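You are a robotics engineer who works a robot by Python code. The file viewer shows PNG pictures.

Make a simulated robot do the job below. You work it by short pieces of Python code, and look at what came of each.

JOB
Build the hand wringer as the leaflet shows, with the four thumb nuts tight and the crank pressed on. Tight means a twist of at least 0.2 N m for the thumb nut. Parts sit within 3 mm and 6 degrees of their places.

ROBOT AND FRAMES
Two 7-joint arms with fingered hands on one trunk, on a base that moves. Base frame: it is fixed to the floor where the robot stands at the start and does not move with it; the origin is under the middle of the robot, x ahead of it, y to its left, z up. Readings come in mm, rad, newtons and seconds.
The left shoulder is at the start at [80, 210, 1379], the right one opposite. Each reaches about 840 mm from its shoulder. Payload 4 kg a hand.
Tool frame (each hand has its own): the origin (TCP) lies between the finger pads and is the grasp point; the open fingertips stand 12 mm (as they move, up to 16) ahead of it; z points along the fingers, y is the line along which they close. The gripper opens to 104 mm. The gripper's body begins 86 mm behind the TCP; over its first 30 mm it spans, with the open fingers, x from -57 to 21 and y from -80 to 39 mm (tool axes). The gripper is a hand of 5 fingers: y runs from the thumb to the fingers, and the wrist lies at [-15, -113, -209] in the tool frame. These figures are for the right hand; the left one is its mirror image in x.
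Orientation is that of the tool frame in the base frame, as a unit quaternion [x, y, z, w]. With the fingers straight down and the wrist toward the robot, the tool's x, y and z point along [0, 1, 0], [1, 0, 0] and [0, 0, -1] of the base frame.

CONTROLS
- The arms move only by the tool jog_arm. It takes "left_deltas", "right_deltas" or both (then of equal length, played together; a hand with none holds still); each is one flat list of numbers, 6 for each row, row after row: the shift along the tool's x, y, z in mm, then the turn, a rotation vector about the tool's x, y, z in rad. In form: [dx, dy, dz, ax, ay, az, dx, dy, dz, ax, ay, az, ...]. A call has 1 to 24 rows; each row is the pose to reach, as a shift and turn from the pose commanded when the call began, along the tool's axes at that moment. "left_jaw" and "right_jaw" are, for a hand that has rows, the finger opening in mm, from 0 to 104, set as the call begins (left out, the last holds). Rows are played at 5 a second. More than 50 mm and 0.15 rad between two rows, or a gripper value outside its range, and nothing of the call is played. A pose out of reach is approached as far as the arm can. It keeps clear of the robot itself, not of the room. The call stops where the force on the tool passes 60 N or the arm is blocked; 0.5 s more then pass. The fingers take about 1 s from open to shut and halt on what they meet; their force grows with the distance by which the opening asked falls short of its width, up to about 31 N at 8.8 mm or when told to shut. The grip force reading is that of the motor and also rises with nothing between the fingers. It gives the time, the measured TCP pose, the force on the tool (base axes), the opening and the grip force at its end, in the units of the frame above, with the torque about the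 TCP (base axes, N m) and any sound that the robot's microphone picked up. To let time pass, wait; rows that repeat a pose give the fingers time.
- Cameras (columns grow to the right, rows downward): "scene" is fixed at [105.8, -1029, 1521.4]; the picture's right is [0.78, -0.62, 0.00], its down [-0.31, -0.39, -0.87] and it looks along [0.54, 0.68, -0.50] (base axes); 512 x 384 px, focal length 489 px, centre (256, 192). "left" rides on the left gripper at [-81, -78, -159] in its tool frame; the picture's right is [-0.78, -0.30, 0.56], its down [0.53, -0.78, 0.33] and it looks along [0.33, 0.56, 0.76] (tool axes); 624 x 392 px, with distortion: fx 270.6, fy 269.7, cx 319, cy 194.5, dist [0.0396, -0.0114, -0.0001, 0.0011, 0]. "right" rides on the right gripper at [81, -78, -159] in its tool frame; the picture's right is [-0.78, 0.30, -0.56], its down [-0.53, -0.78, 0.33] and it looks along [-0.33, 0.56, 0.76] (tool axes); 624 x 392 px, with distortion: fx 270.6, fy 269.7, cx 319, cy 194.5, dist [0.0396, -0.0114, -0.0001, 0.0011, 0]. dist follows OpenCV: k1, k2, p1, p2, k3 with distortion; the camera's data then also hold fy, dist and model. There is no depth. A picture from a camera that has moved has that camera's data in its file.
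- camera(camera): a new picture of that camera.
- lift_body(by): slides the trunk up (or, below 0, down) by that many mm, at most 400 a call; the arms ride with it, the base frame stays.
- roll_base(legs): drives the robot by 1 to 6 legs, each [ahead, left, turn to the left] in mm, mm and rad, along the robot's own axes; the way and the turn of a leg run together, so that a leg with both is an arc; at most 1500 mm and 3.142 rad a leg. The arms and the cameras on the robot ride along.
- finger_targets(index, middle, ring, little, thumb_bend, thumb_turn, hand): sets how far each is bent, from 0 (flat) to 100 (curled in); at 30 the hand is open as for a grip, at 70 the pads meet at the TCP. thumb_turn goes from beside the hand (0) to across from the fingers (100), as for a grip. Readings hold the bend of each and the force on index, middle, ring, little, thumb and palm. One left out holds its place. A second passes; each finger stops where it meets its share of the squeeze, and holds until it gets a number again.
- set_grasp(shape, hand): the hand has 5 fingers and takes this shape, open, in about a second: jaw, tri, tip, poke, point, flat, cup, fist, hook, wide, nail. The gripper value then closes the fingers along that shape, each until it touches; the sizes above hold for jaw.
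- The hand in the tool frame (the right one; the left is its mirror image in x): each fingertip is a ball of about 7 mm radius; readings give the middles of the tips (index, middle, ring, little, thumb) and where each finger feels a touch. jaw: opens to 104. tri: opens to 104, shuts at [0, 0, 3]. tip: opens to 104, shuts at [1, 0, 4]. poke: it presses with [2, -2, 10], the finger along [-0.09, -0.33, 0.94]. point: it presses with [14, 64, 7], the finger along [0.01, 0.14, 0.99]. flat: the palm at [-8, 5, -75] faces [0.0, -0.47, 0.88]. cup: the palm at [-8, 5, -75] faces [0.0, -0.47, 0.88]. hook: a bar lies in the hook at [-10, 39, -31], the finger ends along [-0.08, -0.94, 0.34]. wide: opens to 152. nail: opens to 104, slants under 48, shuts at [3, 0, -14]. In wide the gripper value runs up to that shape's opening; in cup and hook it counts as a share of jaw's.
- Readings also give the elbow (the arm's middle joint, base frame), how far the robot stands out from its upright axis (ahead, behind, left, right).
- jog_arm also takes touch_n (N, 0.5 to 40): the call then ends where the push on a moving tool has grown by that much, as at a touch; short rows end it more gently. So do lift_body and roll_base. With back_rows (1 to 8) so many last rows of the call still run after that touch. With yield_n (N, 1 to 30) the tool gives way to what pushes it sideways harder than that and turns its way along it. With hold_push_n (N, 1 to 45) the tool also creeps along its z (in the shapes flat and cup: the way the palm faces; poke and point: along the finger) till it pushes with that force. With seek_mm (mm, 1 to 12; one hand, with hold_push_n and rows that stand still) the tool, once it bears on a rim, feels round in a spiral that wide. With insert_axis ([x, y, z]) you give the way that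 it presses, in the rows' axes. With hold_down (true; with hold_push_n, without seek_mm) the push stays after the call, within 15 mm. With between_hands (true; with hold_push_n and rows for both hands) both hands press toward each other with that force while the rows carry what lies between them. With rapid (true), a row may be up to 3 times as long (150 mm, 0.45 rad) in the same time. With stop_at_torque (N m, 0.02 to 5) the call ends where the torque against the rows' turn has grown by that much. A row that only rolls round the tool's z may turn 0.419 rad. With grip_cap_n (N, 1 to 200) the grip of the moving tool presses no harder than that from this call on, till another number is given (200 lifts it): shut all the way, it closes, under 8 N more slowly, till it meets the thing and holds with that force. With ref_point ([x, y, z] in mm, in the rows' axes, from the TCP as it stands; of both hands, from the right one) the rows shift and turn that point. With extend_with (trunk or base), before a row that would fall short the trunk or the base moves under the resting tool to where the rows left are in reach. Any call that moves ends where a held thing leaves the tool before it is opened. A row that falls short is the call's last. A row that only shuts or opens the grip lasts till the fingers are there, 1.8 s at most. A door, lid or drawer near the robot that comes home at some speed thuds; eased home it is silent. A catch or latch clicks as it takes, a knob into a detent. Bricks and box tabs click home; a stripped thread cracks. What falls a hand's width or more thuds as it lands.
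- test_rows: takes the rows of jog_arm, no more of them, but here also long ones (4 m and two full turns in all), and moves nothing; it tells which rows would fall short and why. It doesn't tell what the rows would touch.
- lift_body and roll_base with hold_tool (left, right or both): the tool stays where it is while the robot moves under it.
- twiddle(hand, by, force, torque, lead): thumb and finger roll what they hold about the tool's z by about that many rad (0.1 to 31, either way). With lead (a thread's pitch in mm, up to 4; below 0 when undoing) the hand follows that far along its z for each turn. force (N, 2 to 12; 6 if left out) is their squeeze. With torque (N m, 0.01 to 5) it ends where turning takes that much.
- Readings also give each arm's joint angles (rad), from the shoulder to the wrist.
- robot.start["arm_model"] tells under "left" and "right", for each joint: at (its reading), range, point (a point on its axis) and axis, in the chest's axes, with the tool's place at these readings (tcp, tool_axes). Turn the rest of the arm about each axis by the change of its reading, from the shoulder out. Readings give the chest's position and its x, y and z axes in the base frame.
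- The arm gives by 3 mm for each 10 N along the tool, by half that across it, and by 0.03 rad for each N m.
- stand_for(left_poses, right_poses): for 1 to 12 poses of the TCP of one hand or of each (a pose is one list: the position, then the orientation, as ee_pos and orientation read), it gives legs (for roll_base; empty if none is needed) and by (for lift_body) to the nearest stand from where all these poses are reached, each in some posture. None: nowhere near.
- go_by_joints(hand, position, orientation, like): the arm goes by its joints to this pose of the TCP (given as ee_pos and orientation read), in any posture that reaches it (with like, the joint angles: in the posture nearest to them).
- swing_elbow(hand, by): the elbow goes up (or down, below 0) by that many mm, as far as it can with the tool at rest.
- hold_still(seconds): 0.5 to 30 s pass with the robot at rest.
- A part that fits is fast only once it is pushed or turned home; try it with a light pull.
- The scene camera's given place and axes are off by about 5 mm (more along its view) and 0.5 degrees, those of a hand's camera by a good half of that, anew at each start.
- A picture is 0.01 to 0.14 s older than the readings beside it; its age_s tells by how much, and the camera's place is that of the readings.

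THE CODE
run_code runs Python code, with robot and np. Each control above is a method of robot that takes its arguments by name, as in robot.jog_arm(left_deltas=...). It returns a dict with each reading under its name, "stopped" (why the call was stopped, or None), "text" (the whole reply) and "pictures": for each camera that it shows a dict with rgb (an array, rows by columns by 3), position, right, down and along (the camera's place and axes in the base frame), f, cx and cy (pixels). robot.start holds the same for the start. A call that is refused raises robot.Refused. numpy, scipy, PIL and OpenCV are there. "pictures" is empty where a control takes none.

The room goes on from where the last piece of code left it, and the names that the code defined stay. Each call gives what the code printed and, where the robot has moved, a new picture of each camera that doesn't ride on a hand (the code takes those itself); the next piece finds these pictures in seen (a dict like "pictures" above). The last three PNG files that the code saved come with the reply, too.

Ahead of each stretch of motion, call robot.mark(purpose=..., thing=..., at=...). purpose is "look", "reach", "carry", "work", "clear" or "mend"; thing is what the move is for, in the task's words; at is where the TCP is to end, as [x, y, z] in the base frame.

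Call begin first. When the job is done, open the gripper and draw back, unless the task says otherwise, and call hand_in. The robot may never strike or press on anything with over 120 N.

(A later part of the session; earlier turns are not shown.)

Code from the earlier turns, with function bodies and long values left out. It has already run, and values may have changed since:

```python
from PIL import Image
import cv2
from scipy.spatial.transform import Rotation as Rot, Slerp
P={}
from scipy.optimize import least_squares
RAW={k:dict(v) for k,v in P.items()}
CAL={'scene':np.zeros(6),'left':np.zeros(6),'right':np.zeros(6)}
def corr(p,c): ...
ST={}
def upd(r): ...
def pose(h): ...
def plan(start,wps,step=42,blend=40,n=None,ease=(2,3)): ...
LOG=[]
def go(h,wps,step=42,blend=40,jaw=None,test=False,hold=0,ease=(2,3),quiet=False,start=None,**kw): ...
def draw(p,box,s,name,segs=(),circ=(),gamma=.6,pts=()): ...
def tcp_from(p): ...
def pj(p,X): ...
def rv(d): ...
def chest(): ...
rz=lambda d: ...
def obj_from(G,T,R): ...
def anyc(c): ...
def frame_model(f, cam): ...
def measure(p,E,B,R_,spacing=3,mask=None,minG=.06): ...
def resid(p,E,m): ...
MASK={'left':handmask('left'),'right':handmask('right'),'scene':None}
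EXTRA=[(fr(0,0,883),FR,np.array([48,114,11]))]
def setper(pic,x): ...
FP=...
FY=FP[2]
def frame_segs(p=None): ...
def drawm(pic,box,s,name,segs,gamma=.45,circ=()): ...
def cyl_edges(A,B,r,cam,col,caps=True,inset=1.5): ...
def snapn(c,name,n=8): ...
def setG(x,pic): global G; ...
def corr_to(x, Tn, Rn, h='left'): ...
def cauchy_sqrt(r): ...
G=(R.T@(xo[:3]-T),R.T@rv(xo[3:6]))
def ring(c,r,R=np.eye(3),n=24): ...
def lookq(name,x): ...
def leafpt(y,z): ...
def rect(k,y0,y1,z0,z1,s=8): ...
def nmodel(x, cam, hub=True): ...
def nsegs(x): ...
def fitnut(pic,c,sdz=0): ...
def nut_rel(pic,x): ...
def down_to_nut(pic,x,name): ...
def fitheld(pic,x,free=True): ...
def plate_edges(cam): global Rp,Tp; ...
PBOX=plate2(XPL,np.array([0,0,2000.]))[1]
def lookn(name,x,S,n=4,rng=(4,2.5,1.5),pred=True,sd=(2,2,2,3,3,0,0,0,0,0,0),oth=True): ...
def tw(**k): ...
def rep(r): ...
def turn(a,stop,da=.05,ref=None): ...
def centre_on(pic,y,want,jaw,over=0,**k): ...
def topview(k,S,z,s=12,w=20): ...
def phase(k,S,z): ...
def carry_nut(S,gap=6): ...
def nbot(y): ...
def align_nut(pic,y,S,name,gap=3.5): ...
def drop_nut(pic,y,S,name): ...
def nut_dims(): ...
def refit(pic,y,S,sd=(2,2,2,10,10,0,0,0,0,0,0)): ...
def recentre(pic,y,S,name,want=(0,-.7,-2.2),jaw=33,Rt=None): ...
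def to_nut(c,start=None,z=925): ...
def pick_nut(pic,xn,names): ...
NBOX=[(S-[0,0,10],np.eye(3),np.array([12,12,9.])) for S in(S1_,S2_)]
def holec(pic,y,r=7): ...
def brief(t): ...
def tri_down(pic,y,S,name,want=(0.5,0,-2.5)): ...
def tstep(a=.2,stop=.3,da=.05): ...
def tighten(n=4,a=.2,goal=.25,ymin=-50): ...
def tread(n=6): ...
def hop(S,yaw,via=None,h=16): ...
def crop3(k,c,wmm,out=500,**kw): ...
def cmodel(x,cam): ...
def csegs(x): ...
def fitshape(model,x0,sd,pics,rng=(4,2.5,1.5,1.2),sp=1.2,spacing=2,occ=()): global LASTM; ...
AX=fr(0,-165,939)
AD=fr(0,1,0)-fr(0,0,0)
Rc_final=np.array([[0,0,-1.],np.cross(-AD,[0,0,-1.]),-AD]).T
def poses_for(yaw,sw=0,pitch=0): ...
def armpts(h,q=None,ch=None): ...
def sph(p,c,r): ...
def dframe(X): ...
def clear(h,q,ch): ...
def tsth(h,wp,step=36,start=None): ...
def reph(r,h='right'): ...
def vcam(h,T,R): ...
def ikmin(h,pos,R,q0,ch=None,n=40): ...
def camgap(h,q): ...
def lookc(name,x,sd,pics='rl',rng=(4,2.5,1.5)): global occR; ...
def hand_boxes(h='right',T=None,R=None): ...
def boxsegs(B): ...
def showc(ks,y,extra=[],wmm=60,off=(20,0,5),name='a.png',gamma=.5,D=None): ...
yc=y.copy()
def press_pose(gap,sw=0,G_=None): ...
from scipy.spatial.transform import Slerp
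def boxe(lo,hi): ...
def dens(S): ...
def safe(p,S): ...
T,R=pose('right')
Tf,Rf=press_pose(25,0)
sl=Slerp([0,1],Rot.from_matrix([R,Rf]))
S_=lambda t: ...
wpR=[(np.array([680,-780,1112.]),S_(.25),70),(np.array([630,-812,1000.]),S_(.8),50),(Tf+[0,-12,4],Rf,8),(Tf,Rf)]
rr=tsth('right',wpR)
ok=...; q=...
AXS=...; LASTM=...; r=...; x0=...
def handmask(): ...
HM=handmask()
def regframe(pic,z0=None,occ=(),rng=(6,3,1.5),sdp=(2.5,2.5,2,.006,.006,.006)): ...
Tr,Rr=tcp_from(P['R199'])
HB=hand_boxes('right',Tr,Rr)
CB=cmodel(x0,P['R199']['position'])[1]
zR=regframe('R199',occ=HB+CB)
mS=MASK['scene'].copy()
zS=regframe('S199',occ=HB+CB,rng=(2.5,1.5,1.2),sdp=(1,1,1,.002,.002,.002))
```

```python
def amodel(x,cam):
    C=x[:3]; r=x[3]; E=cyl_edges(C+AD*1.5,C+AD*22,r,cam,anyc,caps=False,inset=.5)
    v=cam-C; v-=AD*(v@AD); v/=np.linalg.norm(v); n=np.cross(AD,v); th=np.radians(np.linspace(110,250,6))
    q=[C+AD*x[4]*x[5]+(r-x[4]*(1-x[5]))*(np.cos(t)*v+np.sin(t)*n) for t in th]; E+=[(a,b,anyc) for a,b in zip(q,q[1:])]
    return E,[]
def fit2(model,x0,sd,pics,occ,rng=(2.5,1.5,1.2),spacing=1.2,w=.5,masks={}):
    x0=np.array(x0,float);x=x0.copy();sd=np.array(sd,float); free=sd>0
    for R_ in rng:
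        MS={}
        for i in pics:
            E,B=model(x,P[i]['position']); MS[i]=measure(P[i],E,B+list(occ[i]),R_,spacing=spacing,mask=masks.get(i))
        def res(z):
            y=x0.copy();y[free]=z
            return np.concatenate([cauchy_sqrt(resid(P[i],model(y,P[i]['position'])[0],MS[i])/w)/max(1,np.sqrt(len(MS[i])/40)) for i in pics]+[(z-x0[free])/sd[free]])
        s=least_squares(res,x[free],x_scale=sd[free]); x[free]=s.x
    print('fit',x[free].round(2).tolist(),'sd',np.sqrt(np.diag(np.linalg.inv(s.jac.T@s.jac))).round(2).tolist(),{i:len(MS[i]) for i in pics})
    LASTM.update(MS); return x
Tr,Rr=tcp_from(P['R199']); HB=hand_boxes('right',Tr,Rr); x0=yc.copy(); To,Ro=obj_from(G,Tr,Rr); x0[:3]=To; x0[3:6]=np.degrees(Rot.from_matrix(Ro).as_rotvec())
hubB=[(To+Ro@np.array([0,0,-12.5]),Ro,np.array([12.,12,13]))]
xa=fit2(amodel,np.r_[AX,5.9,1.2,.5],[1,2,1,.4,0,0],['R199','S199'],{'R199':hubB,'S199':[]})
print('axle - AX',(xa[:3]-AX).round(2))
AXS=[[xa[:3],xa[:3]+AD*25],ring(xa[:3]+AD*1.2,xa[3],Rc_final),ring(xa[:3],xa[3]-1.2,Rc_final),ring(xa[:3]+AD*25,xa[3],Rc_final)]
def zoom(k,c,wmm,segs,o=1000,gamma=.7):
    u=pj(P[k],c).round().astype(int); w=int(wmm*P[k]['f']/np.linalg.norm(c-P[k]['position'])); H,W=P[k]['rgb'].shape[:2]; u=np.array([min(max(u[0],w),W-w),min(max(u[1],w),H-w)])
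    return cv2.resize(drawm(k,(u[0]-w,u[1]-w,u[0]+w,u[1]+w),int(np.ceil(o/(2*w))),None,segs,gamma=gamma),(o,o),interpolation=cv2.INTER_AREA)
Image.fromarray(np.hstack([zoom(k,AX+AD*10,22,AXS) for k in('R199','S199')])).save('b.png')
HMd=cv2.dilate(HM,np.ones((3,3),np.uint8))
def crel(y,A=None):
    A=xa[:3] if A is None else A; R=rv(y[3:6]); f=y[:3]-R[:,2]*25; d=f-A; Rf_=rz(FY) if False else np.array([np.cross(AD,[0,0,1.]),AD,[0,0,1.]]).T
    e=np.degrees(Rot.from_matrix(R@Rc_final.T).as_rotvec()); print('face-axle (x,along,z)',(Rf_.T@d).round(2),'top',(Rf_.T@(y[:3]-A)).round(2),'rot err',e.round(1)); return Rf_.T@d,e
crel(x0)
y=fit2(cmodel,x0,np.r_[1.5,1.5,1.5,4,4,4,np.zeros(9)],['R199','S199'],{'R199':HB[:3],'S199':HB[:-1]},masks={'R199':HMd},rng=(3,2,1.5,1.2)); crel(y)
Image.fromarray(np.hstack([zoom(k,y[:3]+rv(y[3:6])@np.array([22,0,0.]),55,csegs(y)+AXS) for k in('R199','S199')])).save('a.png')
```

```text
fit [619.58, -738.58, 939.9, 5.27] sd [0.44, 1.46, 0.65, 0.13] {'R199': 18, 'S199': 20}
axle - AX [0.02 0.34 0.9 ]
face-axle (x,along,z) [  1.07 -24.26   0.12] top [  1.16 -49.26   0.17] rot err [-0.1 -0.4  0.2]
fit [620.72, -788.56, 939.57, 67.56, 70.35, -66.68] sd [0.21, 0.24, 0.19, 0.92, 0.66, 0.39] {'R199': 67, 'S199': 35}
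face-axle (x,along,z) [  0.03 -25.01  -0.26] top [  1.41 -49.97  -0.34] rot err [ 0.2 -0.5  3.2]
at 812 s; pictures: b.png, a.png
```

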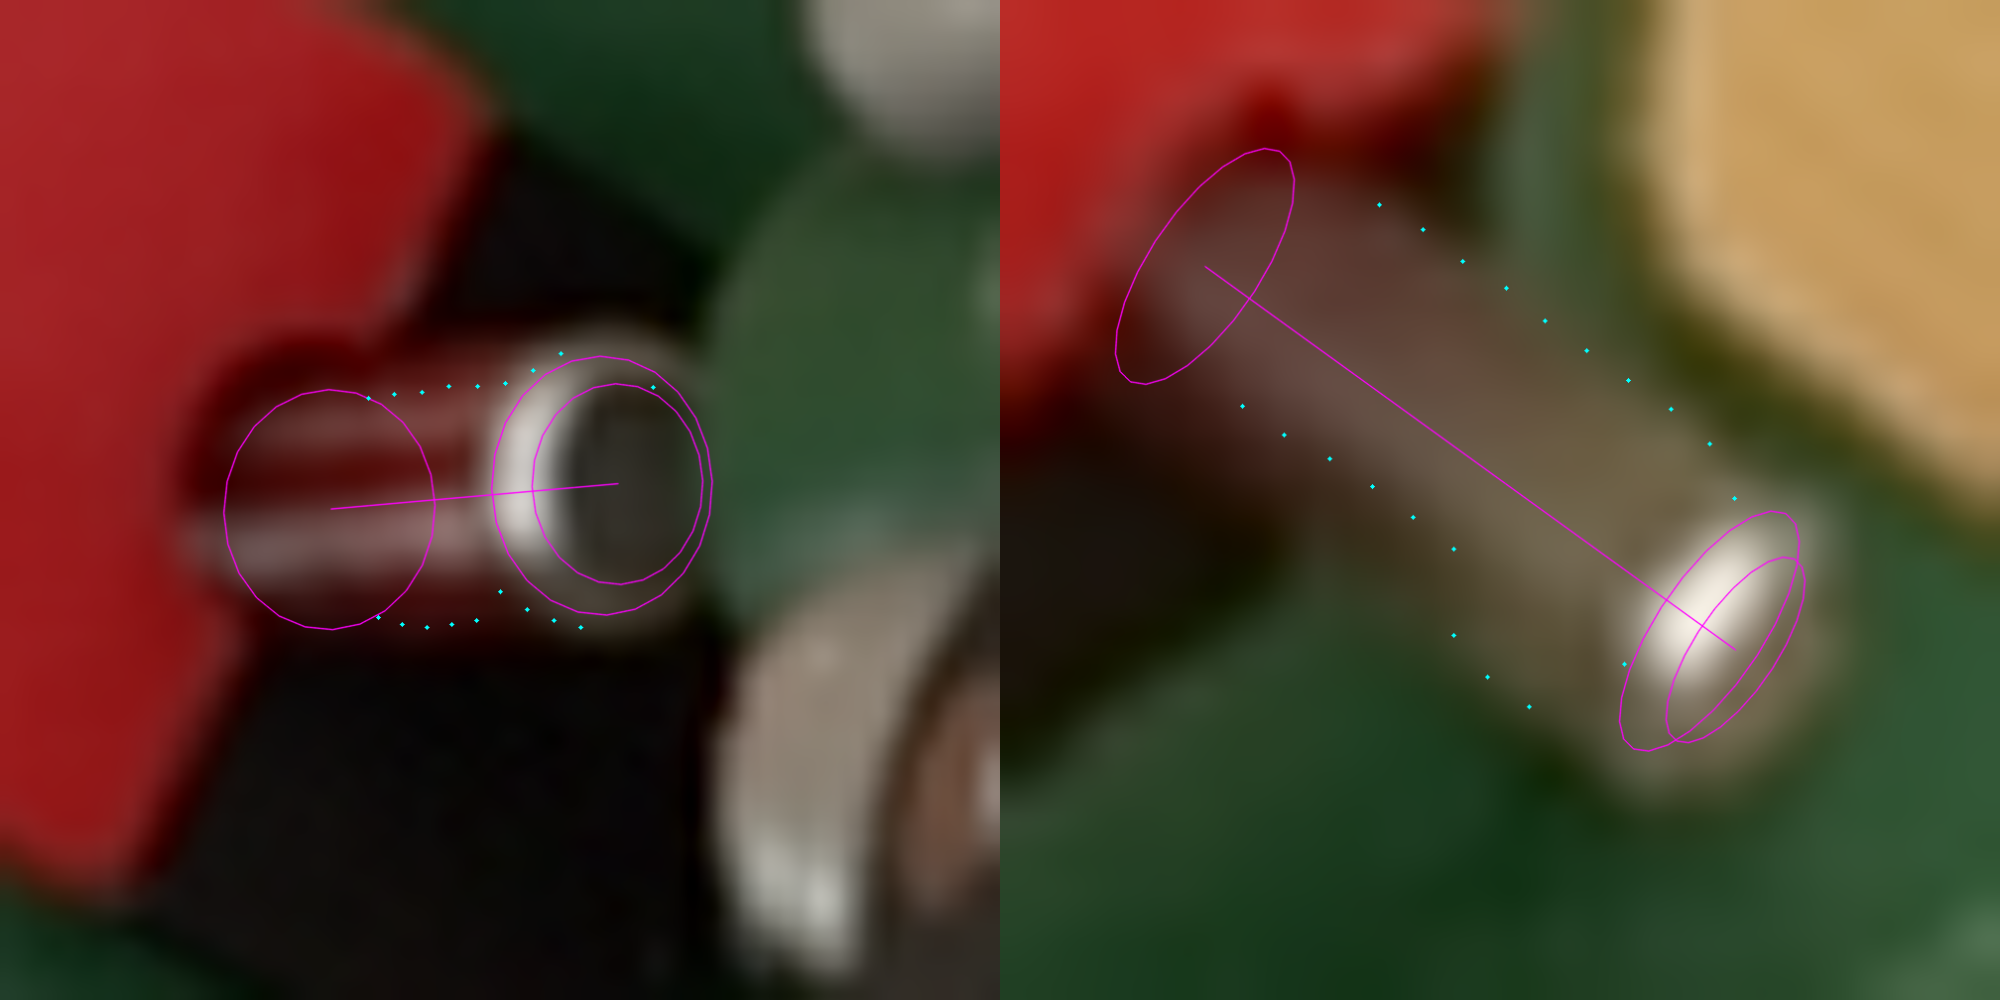

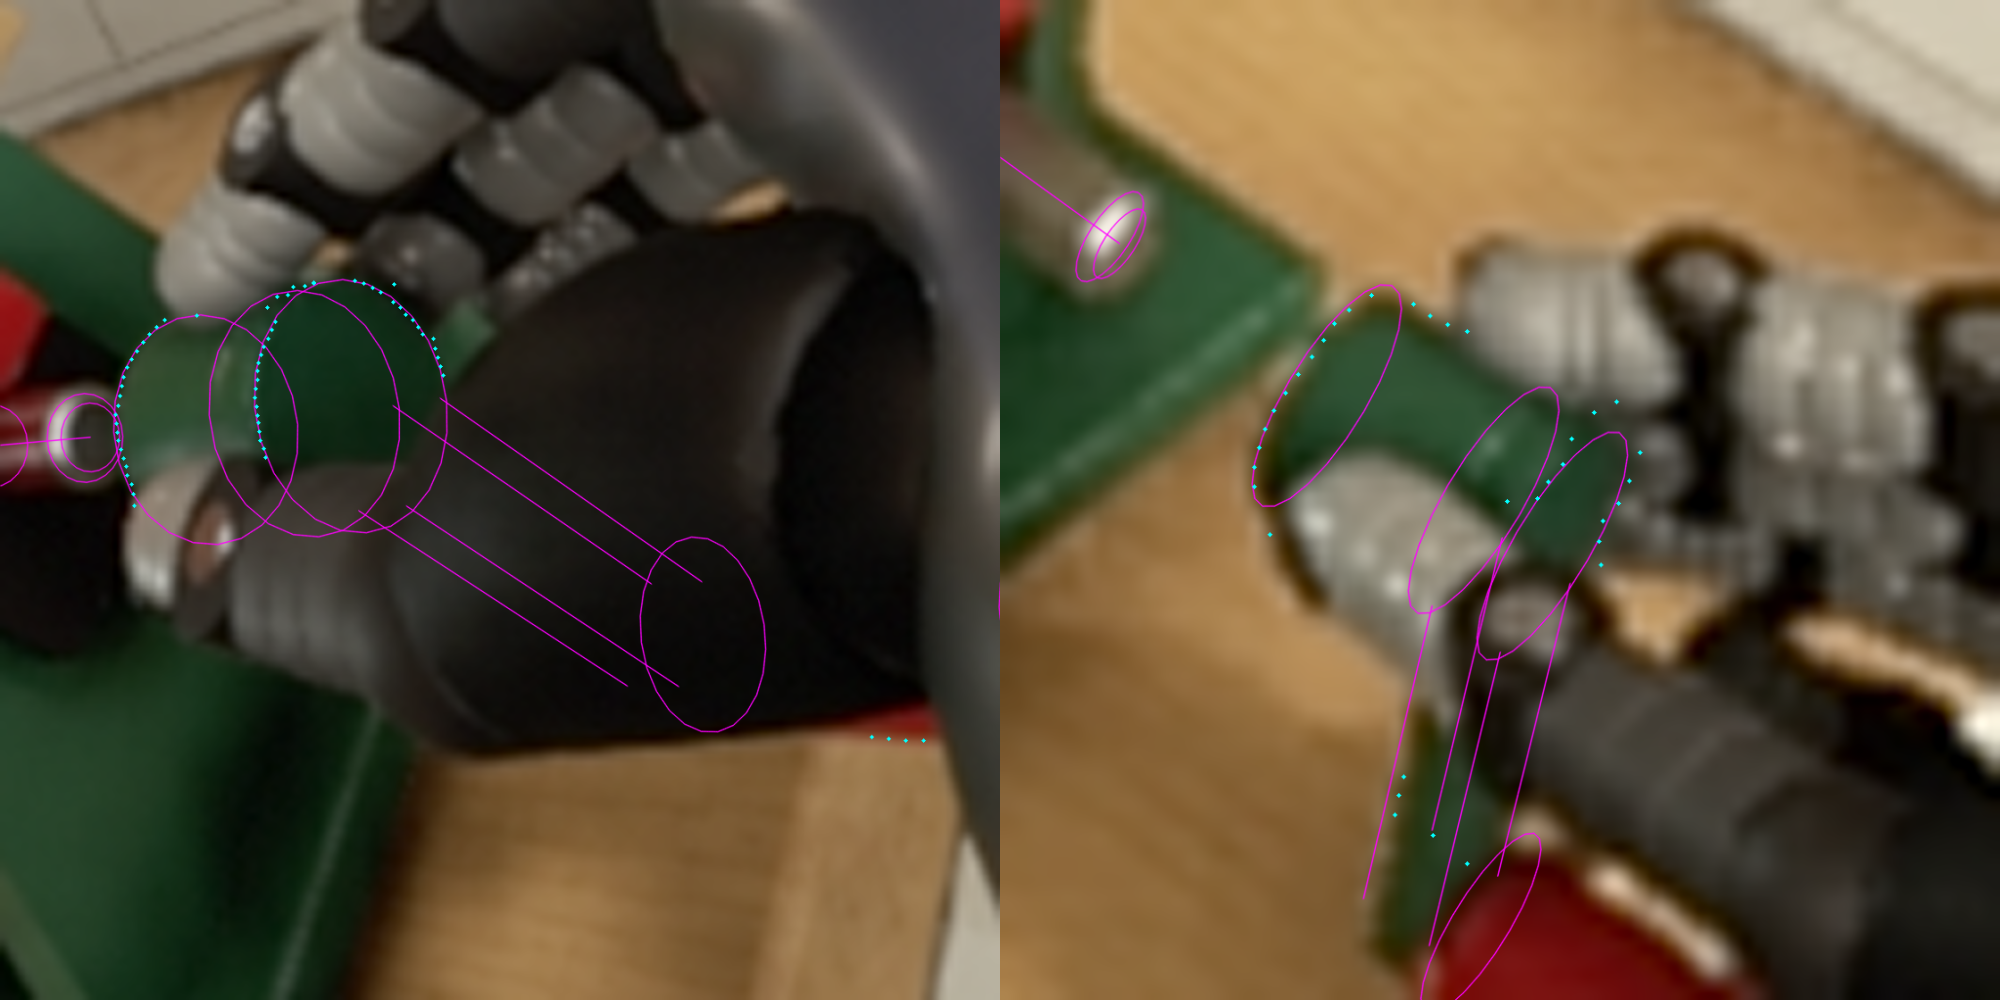

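```python
AE=np.array([619.6,-739.6,939.4]); xa[:3]=AE; xa[3]=6.2
AXS=[[AE,AE+AD*25],ring(AE+AD*1.5,6.2,Rc_final),ring(AE+AD*25,6.2,Rc_final)]
yc=y.copy(); setG(yc,'R199')
def move_crank(y,gap,frac=1.,dxz=(0,0)):
    Ry=rv(y[3:6]); e=Rot.from_matrix(Rc_final@Ry.T).as_rotvec()*frac; Rn=Rot.from_rotvec(e).as_matrix()@Ry
    F=AE-AD*gap+[dxz[0],0,dxz[1]]; return corr_to(y,F+Rn[:,2]*25,Rn,'right')
Tn,Rn=move_crank(yc,3.5,.85); T,R=pose('right'); print((Tn-T).round(1))
r=go('right',[(T+(Tn-T)*[1,.5,1],Rn,5),(Tn,Rn)],step=5,ease=(1,2),quiet=True,touch_n=3); reph(r)
def lookp(name,y,pred=True,sd=(1.5,1.5,1.5,2.5,2.5,2.5)):
    global zR,HB
    kr,ks='R'+name,'S'+name; snapn('right',kr,6); snapn('scene',ks,6); setper(ks,zS); setper(kr,zR); x0=y.copy()
    for it in range(2):
        Tr,Rr=tcp_from(P[kr]); HB=hand_boxes('right',Tr,Rr)
        if pred: To,Ro=obj_from(G,Tr,Rr); x0[:3]=To; x0[3:6]=np.degrees(Rot.from_matrix(Ro).as_rotvec())
        if it==0: zR=regframe(kr,z0=zR,occ=HB+cmodel(x0,P[kr]['position'])[1],rng=(4,2.5,1.5))
    print('pred',end=' '); crel(x0)
    y=fit2(cmodel,x0,np.r_[sd,np.zeros(9)],[kr,ks],{kr:HB[:3],ks:HB[:12]+HB[12:14]},masks={kr:HMd},rng=(2.5,1.5,1.2)); crel(y)
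    Image.fromarray(np.hstack([zoom(k,y[:3]+rv(y[3:6])@np.array([18,0,-8.]),55,csegs(y)+AXS) for k in(kr,ks)])).save('a.png'); return y
y=lookp('200',yc)
```

```text
[-0.8 20.8 -0.1]
t 813.4 None 
  pos [613.0, -762.5, 946.9] F [0.4, 0.4, -0.2]  T [0.01, -0.01, 0.01] ff [8.5, 14.7, 0.0, 0.0, 21.9, 0.0] w 13.3 elbow [248.6, -829.5, 973.8] q [0.974, 0.25, -0.496, 1.223, 1.606, -1.48, -0.164] 
  tips [[6.2, 16.3, 4.2], [-12.8, 21.5, 4.8], [-26.7, 34.2, -0.8], [-42.2, 35.7, -12.6], [-1.6, -10.6, 3.8]] [[3.4, 12.5, 5.2], [-12.2, 16.4, 5.5], None, None, [-2.5, -6.9, 3.9]]
R200 [0.8916, -1.8893, 0.4502, 0.0012, 0.0019, 0.0037] 178 mad 0.34
pred face-axle (x,along,z) [ 0.34 -3.73  0.27] top [  0.59 -28.72   0.41] rot err [-0.3  0.1  0.6]
fit [620.18, -768.61, 939.88, 69.73, 68.45, -67.27] sd [0.24, 0.28, 0.21, 0.95, 0.72, 0.46] {'R200': 63, 'S200': 39}
face-axle (x,along,z) [ 0.27 -4.01  0.56] top [  0.74 -29.     0.48] rot err [ 0.2 -1.8  1.1]
at 813 s; pictures: scene, a.png
```

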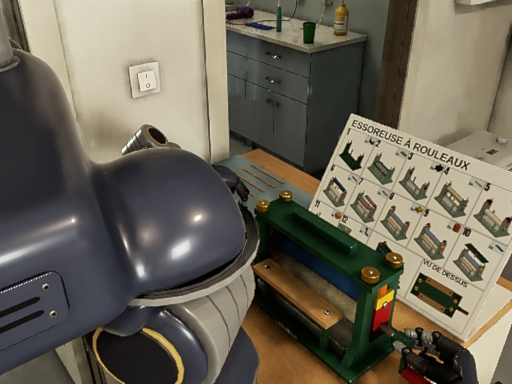

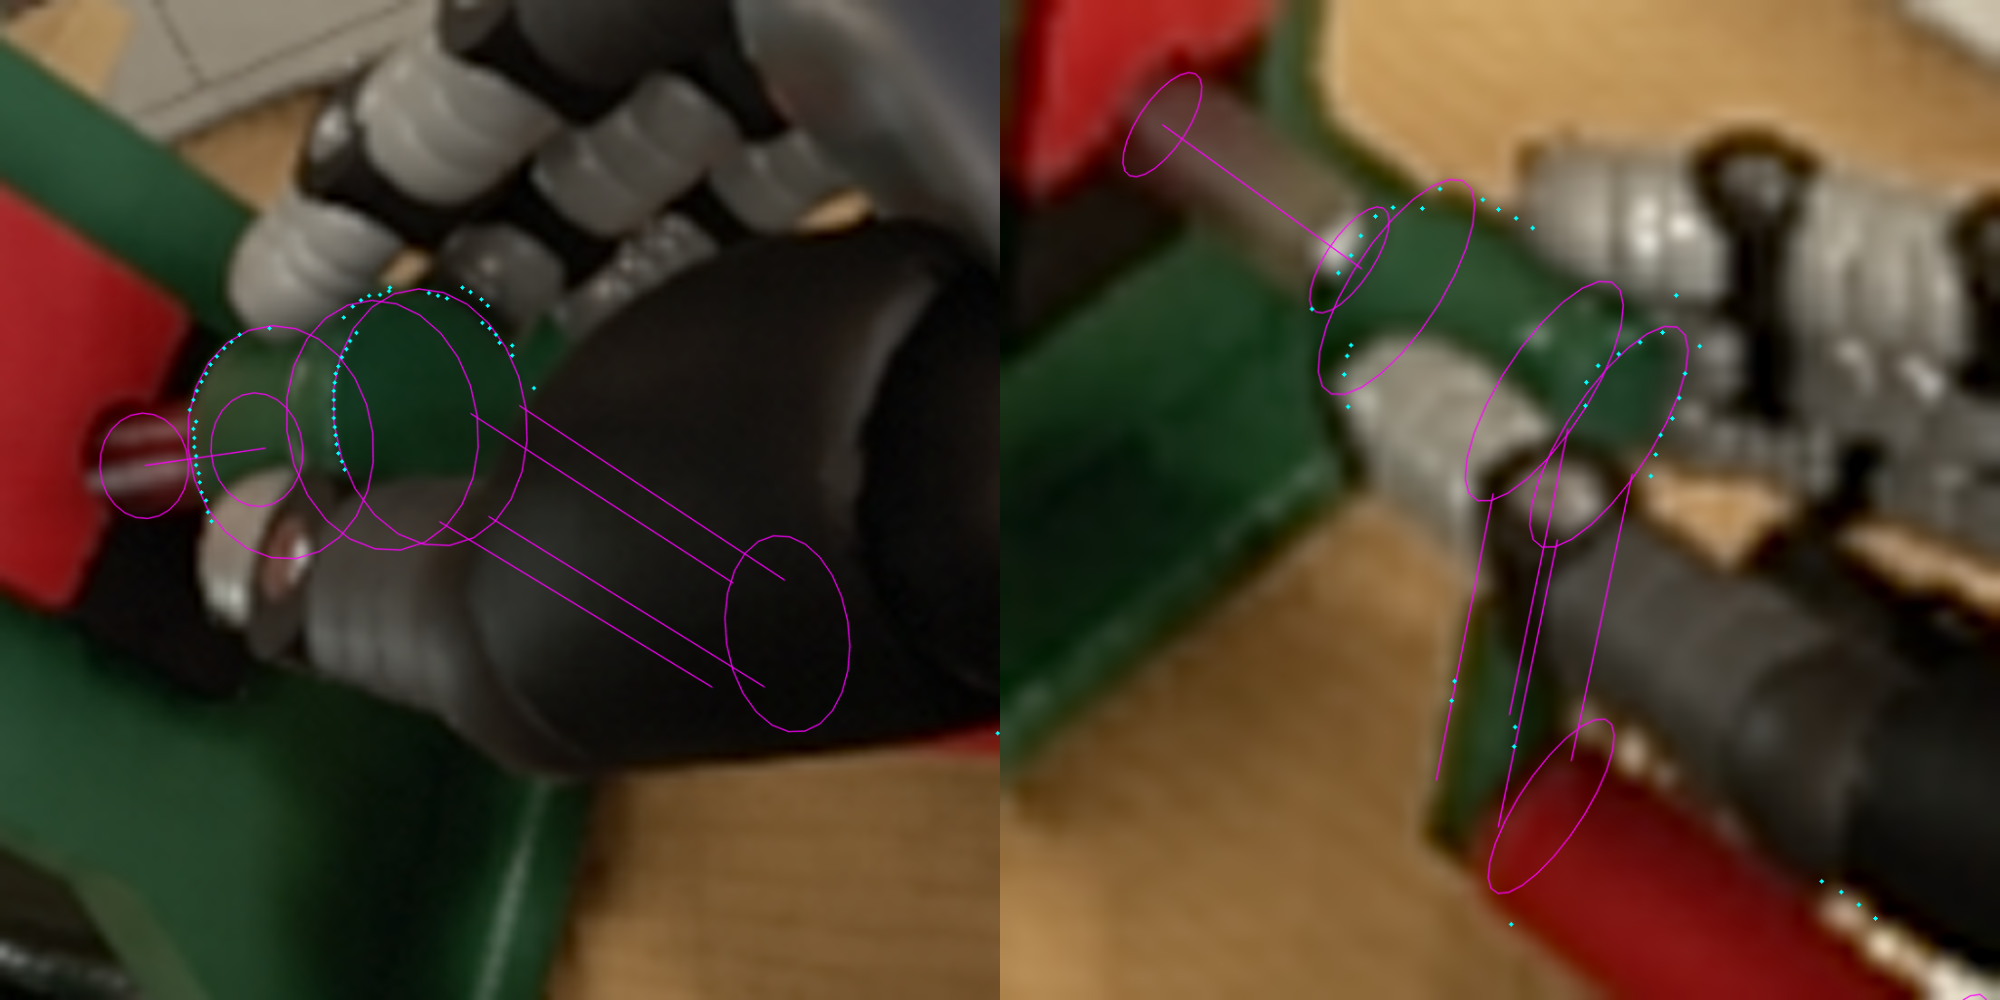

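```python
yc=y.copy(); setG(yc,'R200'); T,R=pose('right'); c=np.array([-.3,0,-.4])
snapn('left','L200',6)
r=go('right',[(T+c+AD*2.5,R,.3),(T+c+AD*27,R)],step=2.2,ease=(1,1),quiet=True,touch_n=5); reph(r)
y=lookp('201',yc)
```

```text
noise 7.55
t 816.1 stopped in row 11 (right hand): the force on the tool changed by as much as was asked; the commanded pose now lies on the row's line, as far along as the tool got 
  pos [614.0, -745.9, 947.1] F [0.5, -0.1, 1.8]  T [0.05, 0.03, 0.0] ff [9.7, 14.1, 0.0, 0.0, 22.2, 0.0] w 13.2 elbow [244.8, -822.8, 969.5] q [0.951, 0.216, -0.503, 1.26, 1.597, -1.447, -0.157] 
  tips [[6.2, 16.3, 4.2], [-12.3, 20.7, 5.4], [-26.7, 34.2, -0.8], [-42.2, 35.7, -12.6], [-1.6, -10.6, 3.8]] [[4.8, 13.5, 4.2], [-10.7, 16.2, 5.7], None, None, [-2.8, -7.8, 4.1]]
noise 3.23
R201 [0.5825, -2.364, -0.2039, 0.0001, 0.0003, 0.0054] 181 mad 0.38
pred face-axle (x,along,z) [-0.23 13.38  0.93] top [  0.24 -11.61   0.79] rot err [ 0.3 -2.   1.1]
fit [620.87, -750.35, 940.24, 65.32, 72.45, -68.19] sd [0.31, 0.31, 0.26, 1.09, 0.68, 0.57] {'R201': 64, 'S201': 51}
face-axle (x,along,z) [-0.44 14.19  0.78] top [  1.33 -10.74   0.84] rot err [-0.2  2.2  4.1]
at 816 s; pictures: scene, a.png
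```

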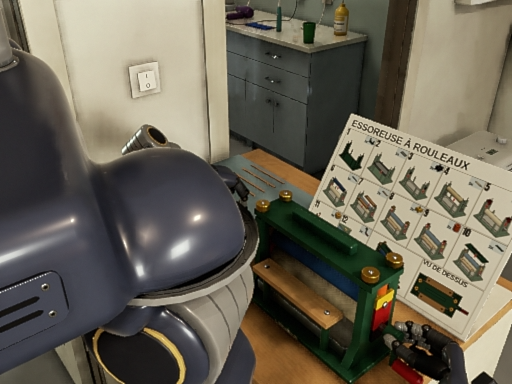

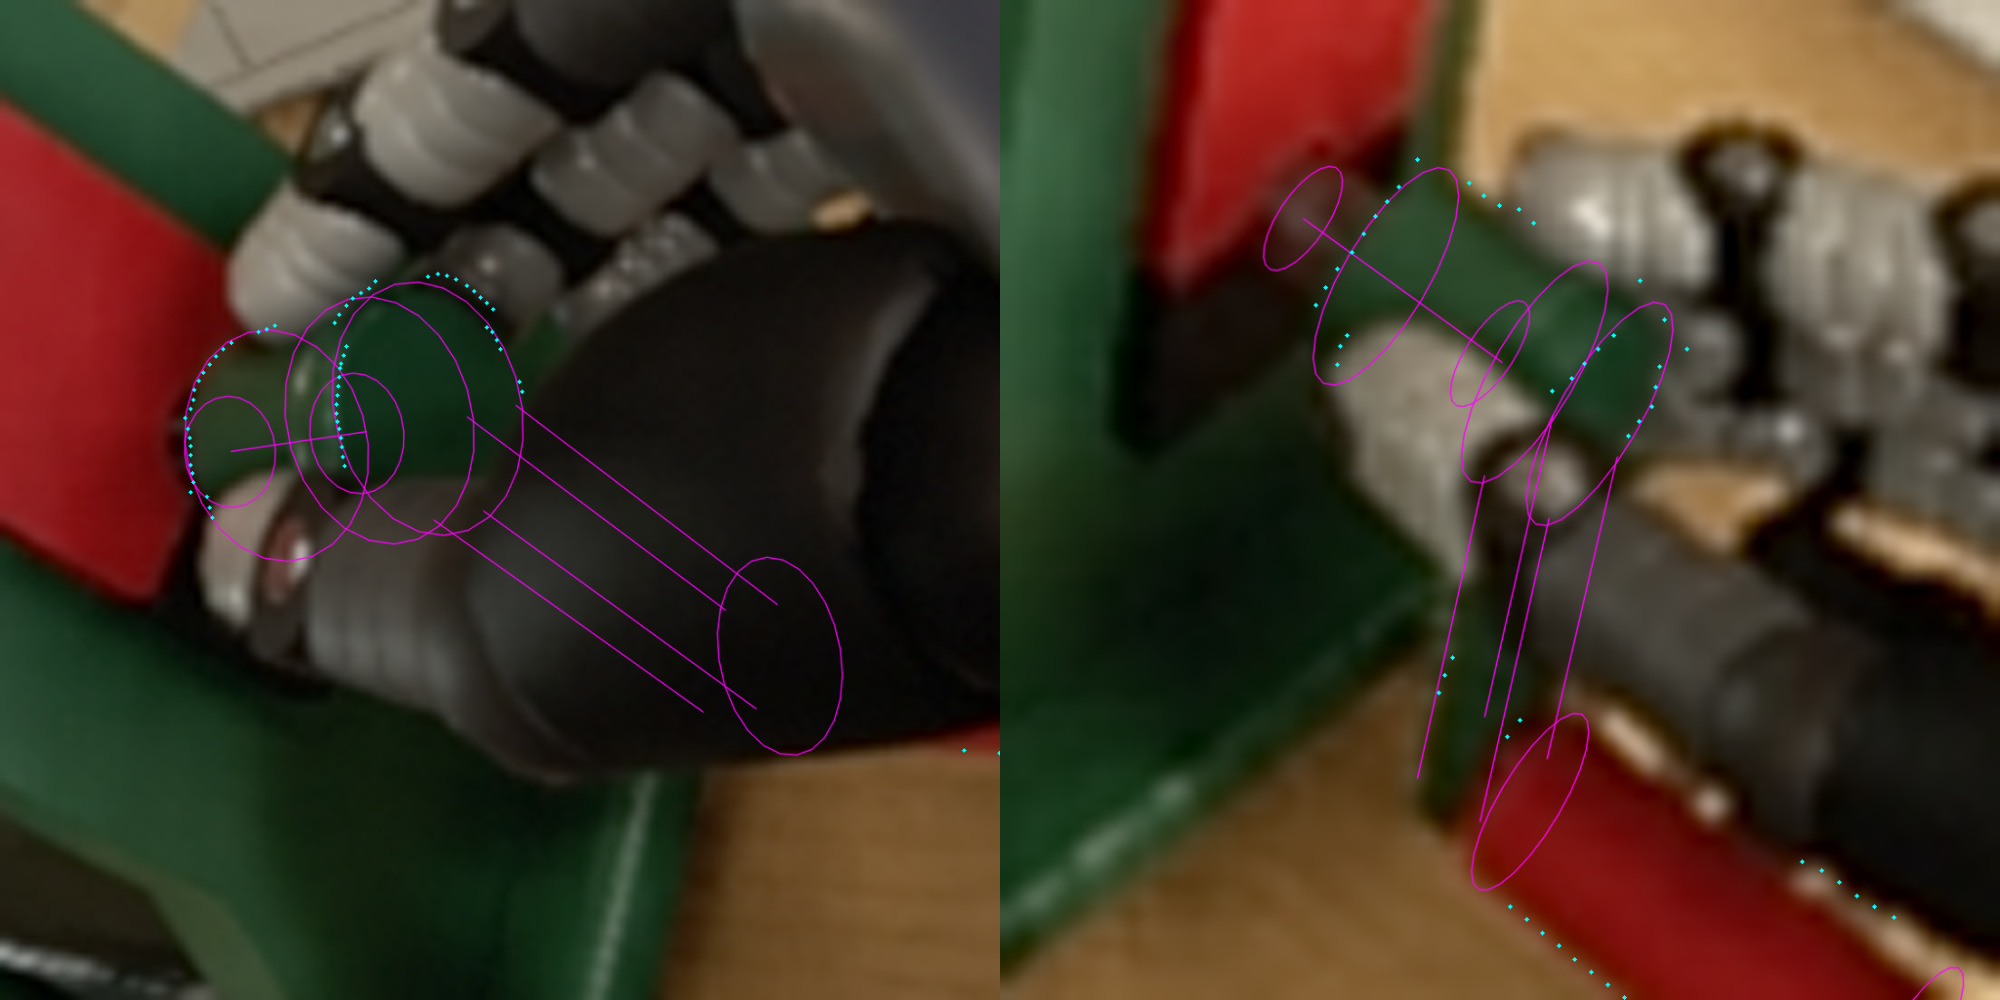

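```python
snapn('left','L201',6)
def cmp(a,b,box,s=6,name='b.png'):
    A,B=P[a]['rgb'],P[b]['rgb']; g=lambda x:np.clip(x[box[1]:box[3],box[0]:box[2]],0,255); A,B=g(A),g(B); B2=B*A.mean()/B.mean()
    d=np.clip(128+(B2-A)*4,0,255); up=lambda x:cv2.resize(x.astype(np.uint8),None,fx=s,fy=s,interpolation=cv2.INTER_CUBIC)
    gm=lambda x:255*(x/255)**.55
    Image.fromarray(np.hstack([up(gm(A)),up(gm(B)),up(d)])).save(name)
cmp('L200','L201',(395,20,505,165))
print(P['L200']['position'],P['L201']['position'])
```

```text
[ 480.98591398 -360.10200993 1096.25773099] [ 480.78543541 -360.00237472 1096.25619395]
at 816 s; pictures: b.png
```

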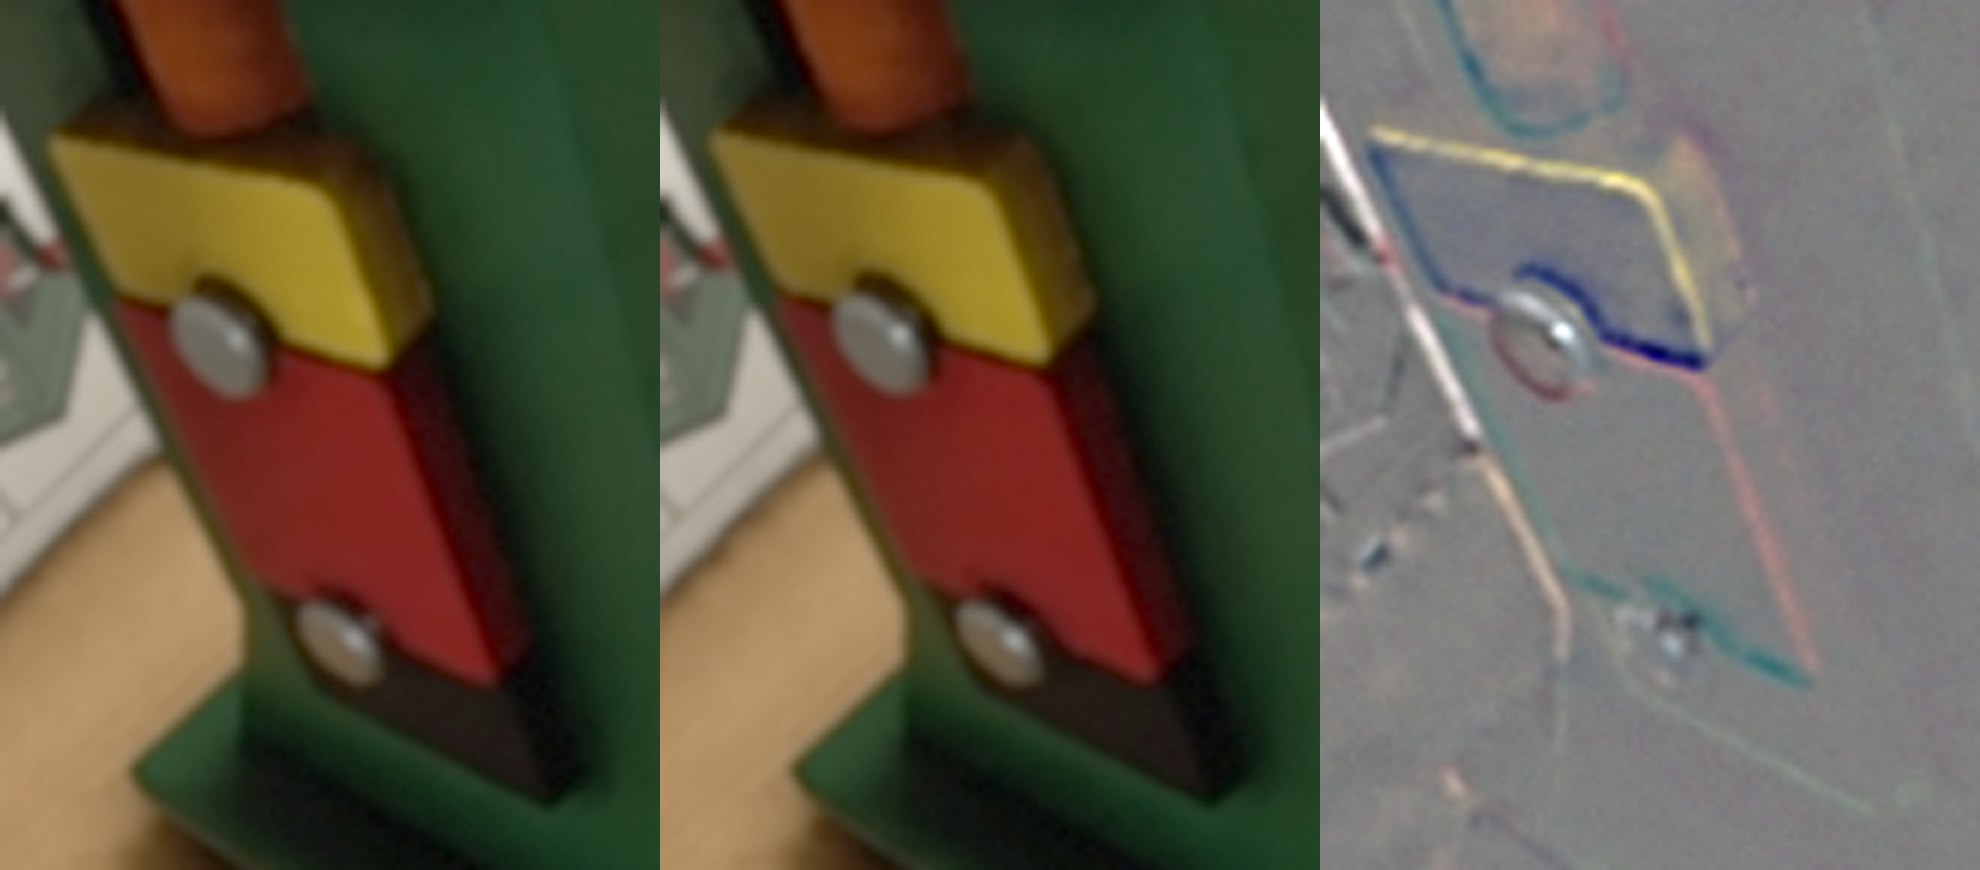

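```python
robot.mark(purpose='work',thing='crank',at=[614,-740,947])
T,R=pose('right')
r=go('right',[(T+AD*14,R)],step=1.5,ease=(0,1),quiet=True,touch_n=18); reph(r); print(r['text'][:200])
snapn('left','L202',6); cmp('L201','L202',(395,20,505,165))
y=lookp('202',yc)
```

```text
t 818.5 None 
  pos [614.9, -736.8, 947.3] F [-0.8, -7.8, 2.4]  T [-0.01, -0.01, -0.04] ff [9.5, 14.1, 0.0, 0.0, 23.8, 0.0] w 12.6 elbow [241.2, -817.9, 971.3] q [0.939, 0.195, -0.504, 1.286, 1.587, -1.422, -0.148] 
  tips [[6.9, 14.9, 4.3], [-12.3, 20.7, 5.4], [-26.7, 34.2, -0.8], [-42.2, 35.7, -12.6], [-1.6, -10.6, 3.8]] [[3.6, 12.0, 5.0], [-11.1, 17.1, 5.2], None, None, [-2.7, -6.4, 4.2]]
  > heard: snap
clock: 818.5
left_ee_pos: [614.9, -313.5, 955.4]
left_orientation: [0.783, 0.612, 0.066, 0.085]
left_ft_force: [-0.5, 0.5, 0.2]
left_wrist_torque: [-0.02, -0.02, -0.01]
left_grip_width: 32.9
left_grip
R202 [-0.2338, -1.0773, 0.6867, 0.0009, 0.0008, 0.005] 171 mad 0.43
pred face-axle (x,along,z) [ 0.21 21.02  1.6 ] top [ 0.49 -3.98  1.48] rot err [ 0.3 -2.   0.6]
fit [620.1, -744.34, 940.19, 69.29, 71.23, -66.57] sd [0.25, 0.38, 0.25, 0.84, 0.6, 0.4] {'R202': 59, 'S202': 55}
face-axle (x,along,z) [-0.51 20.23  1.57] top [ 0.53 -4.74  0.79] rot err [ 1.8 -0.5  2.4]
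at 818 s; pictures: scene, b.png, a.png
```

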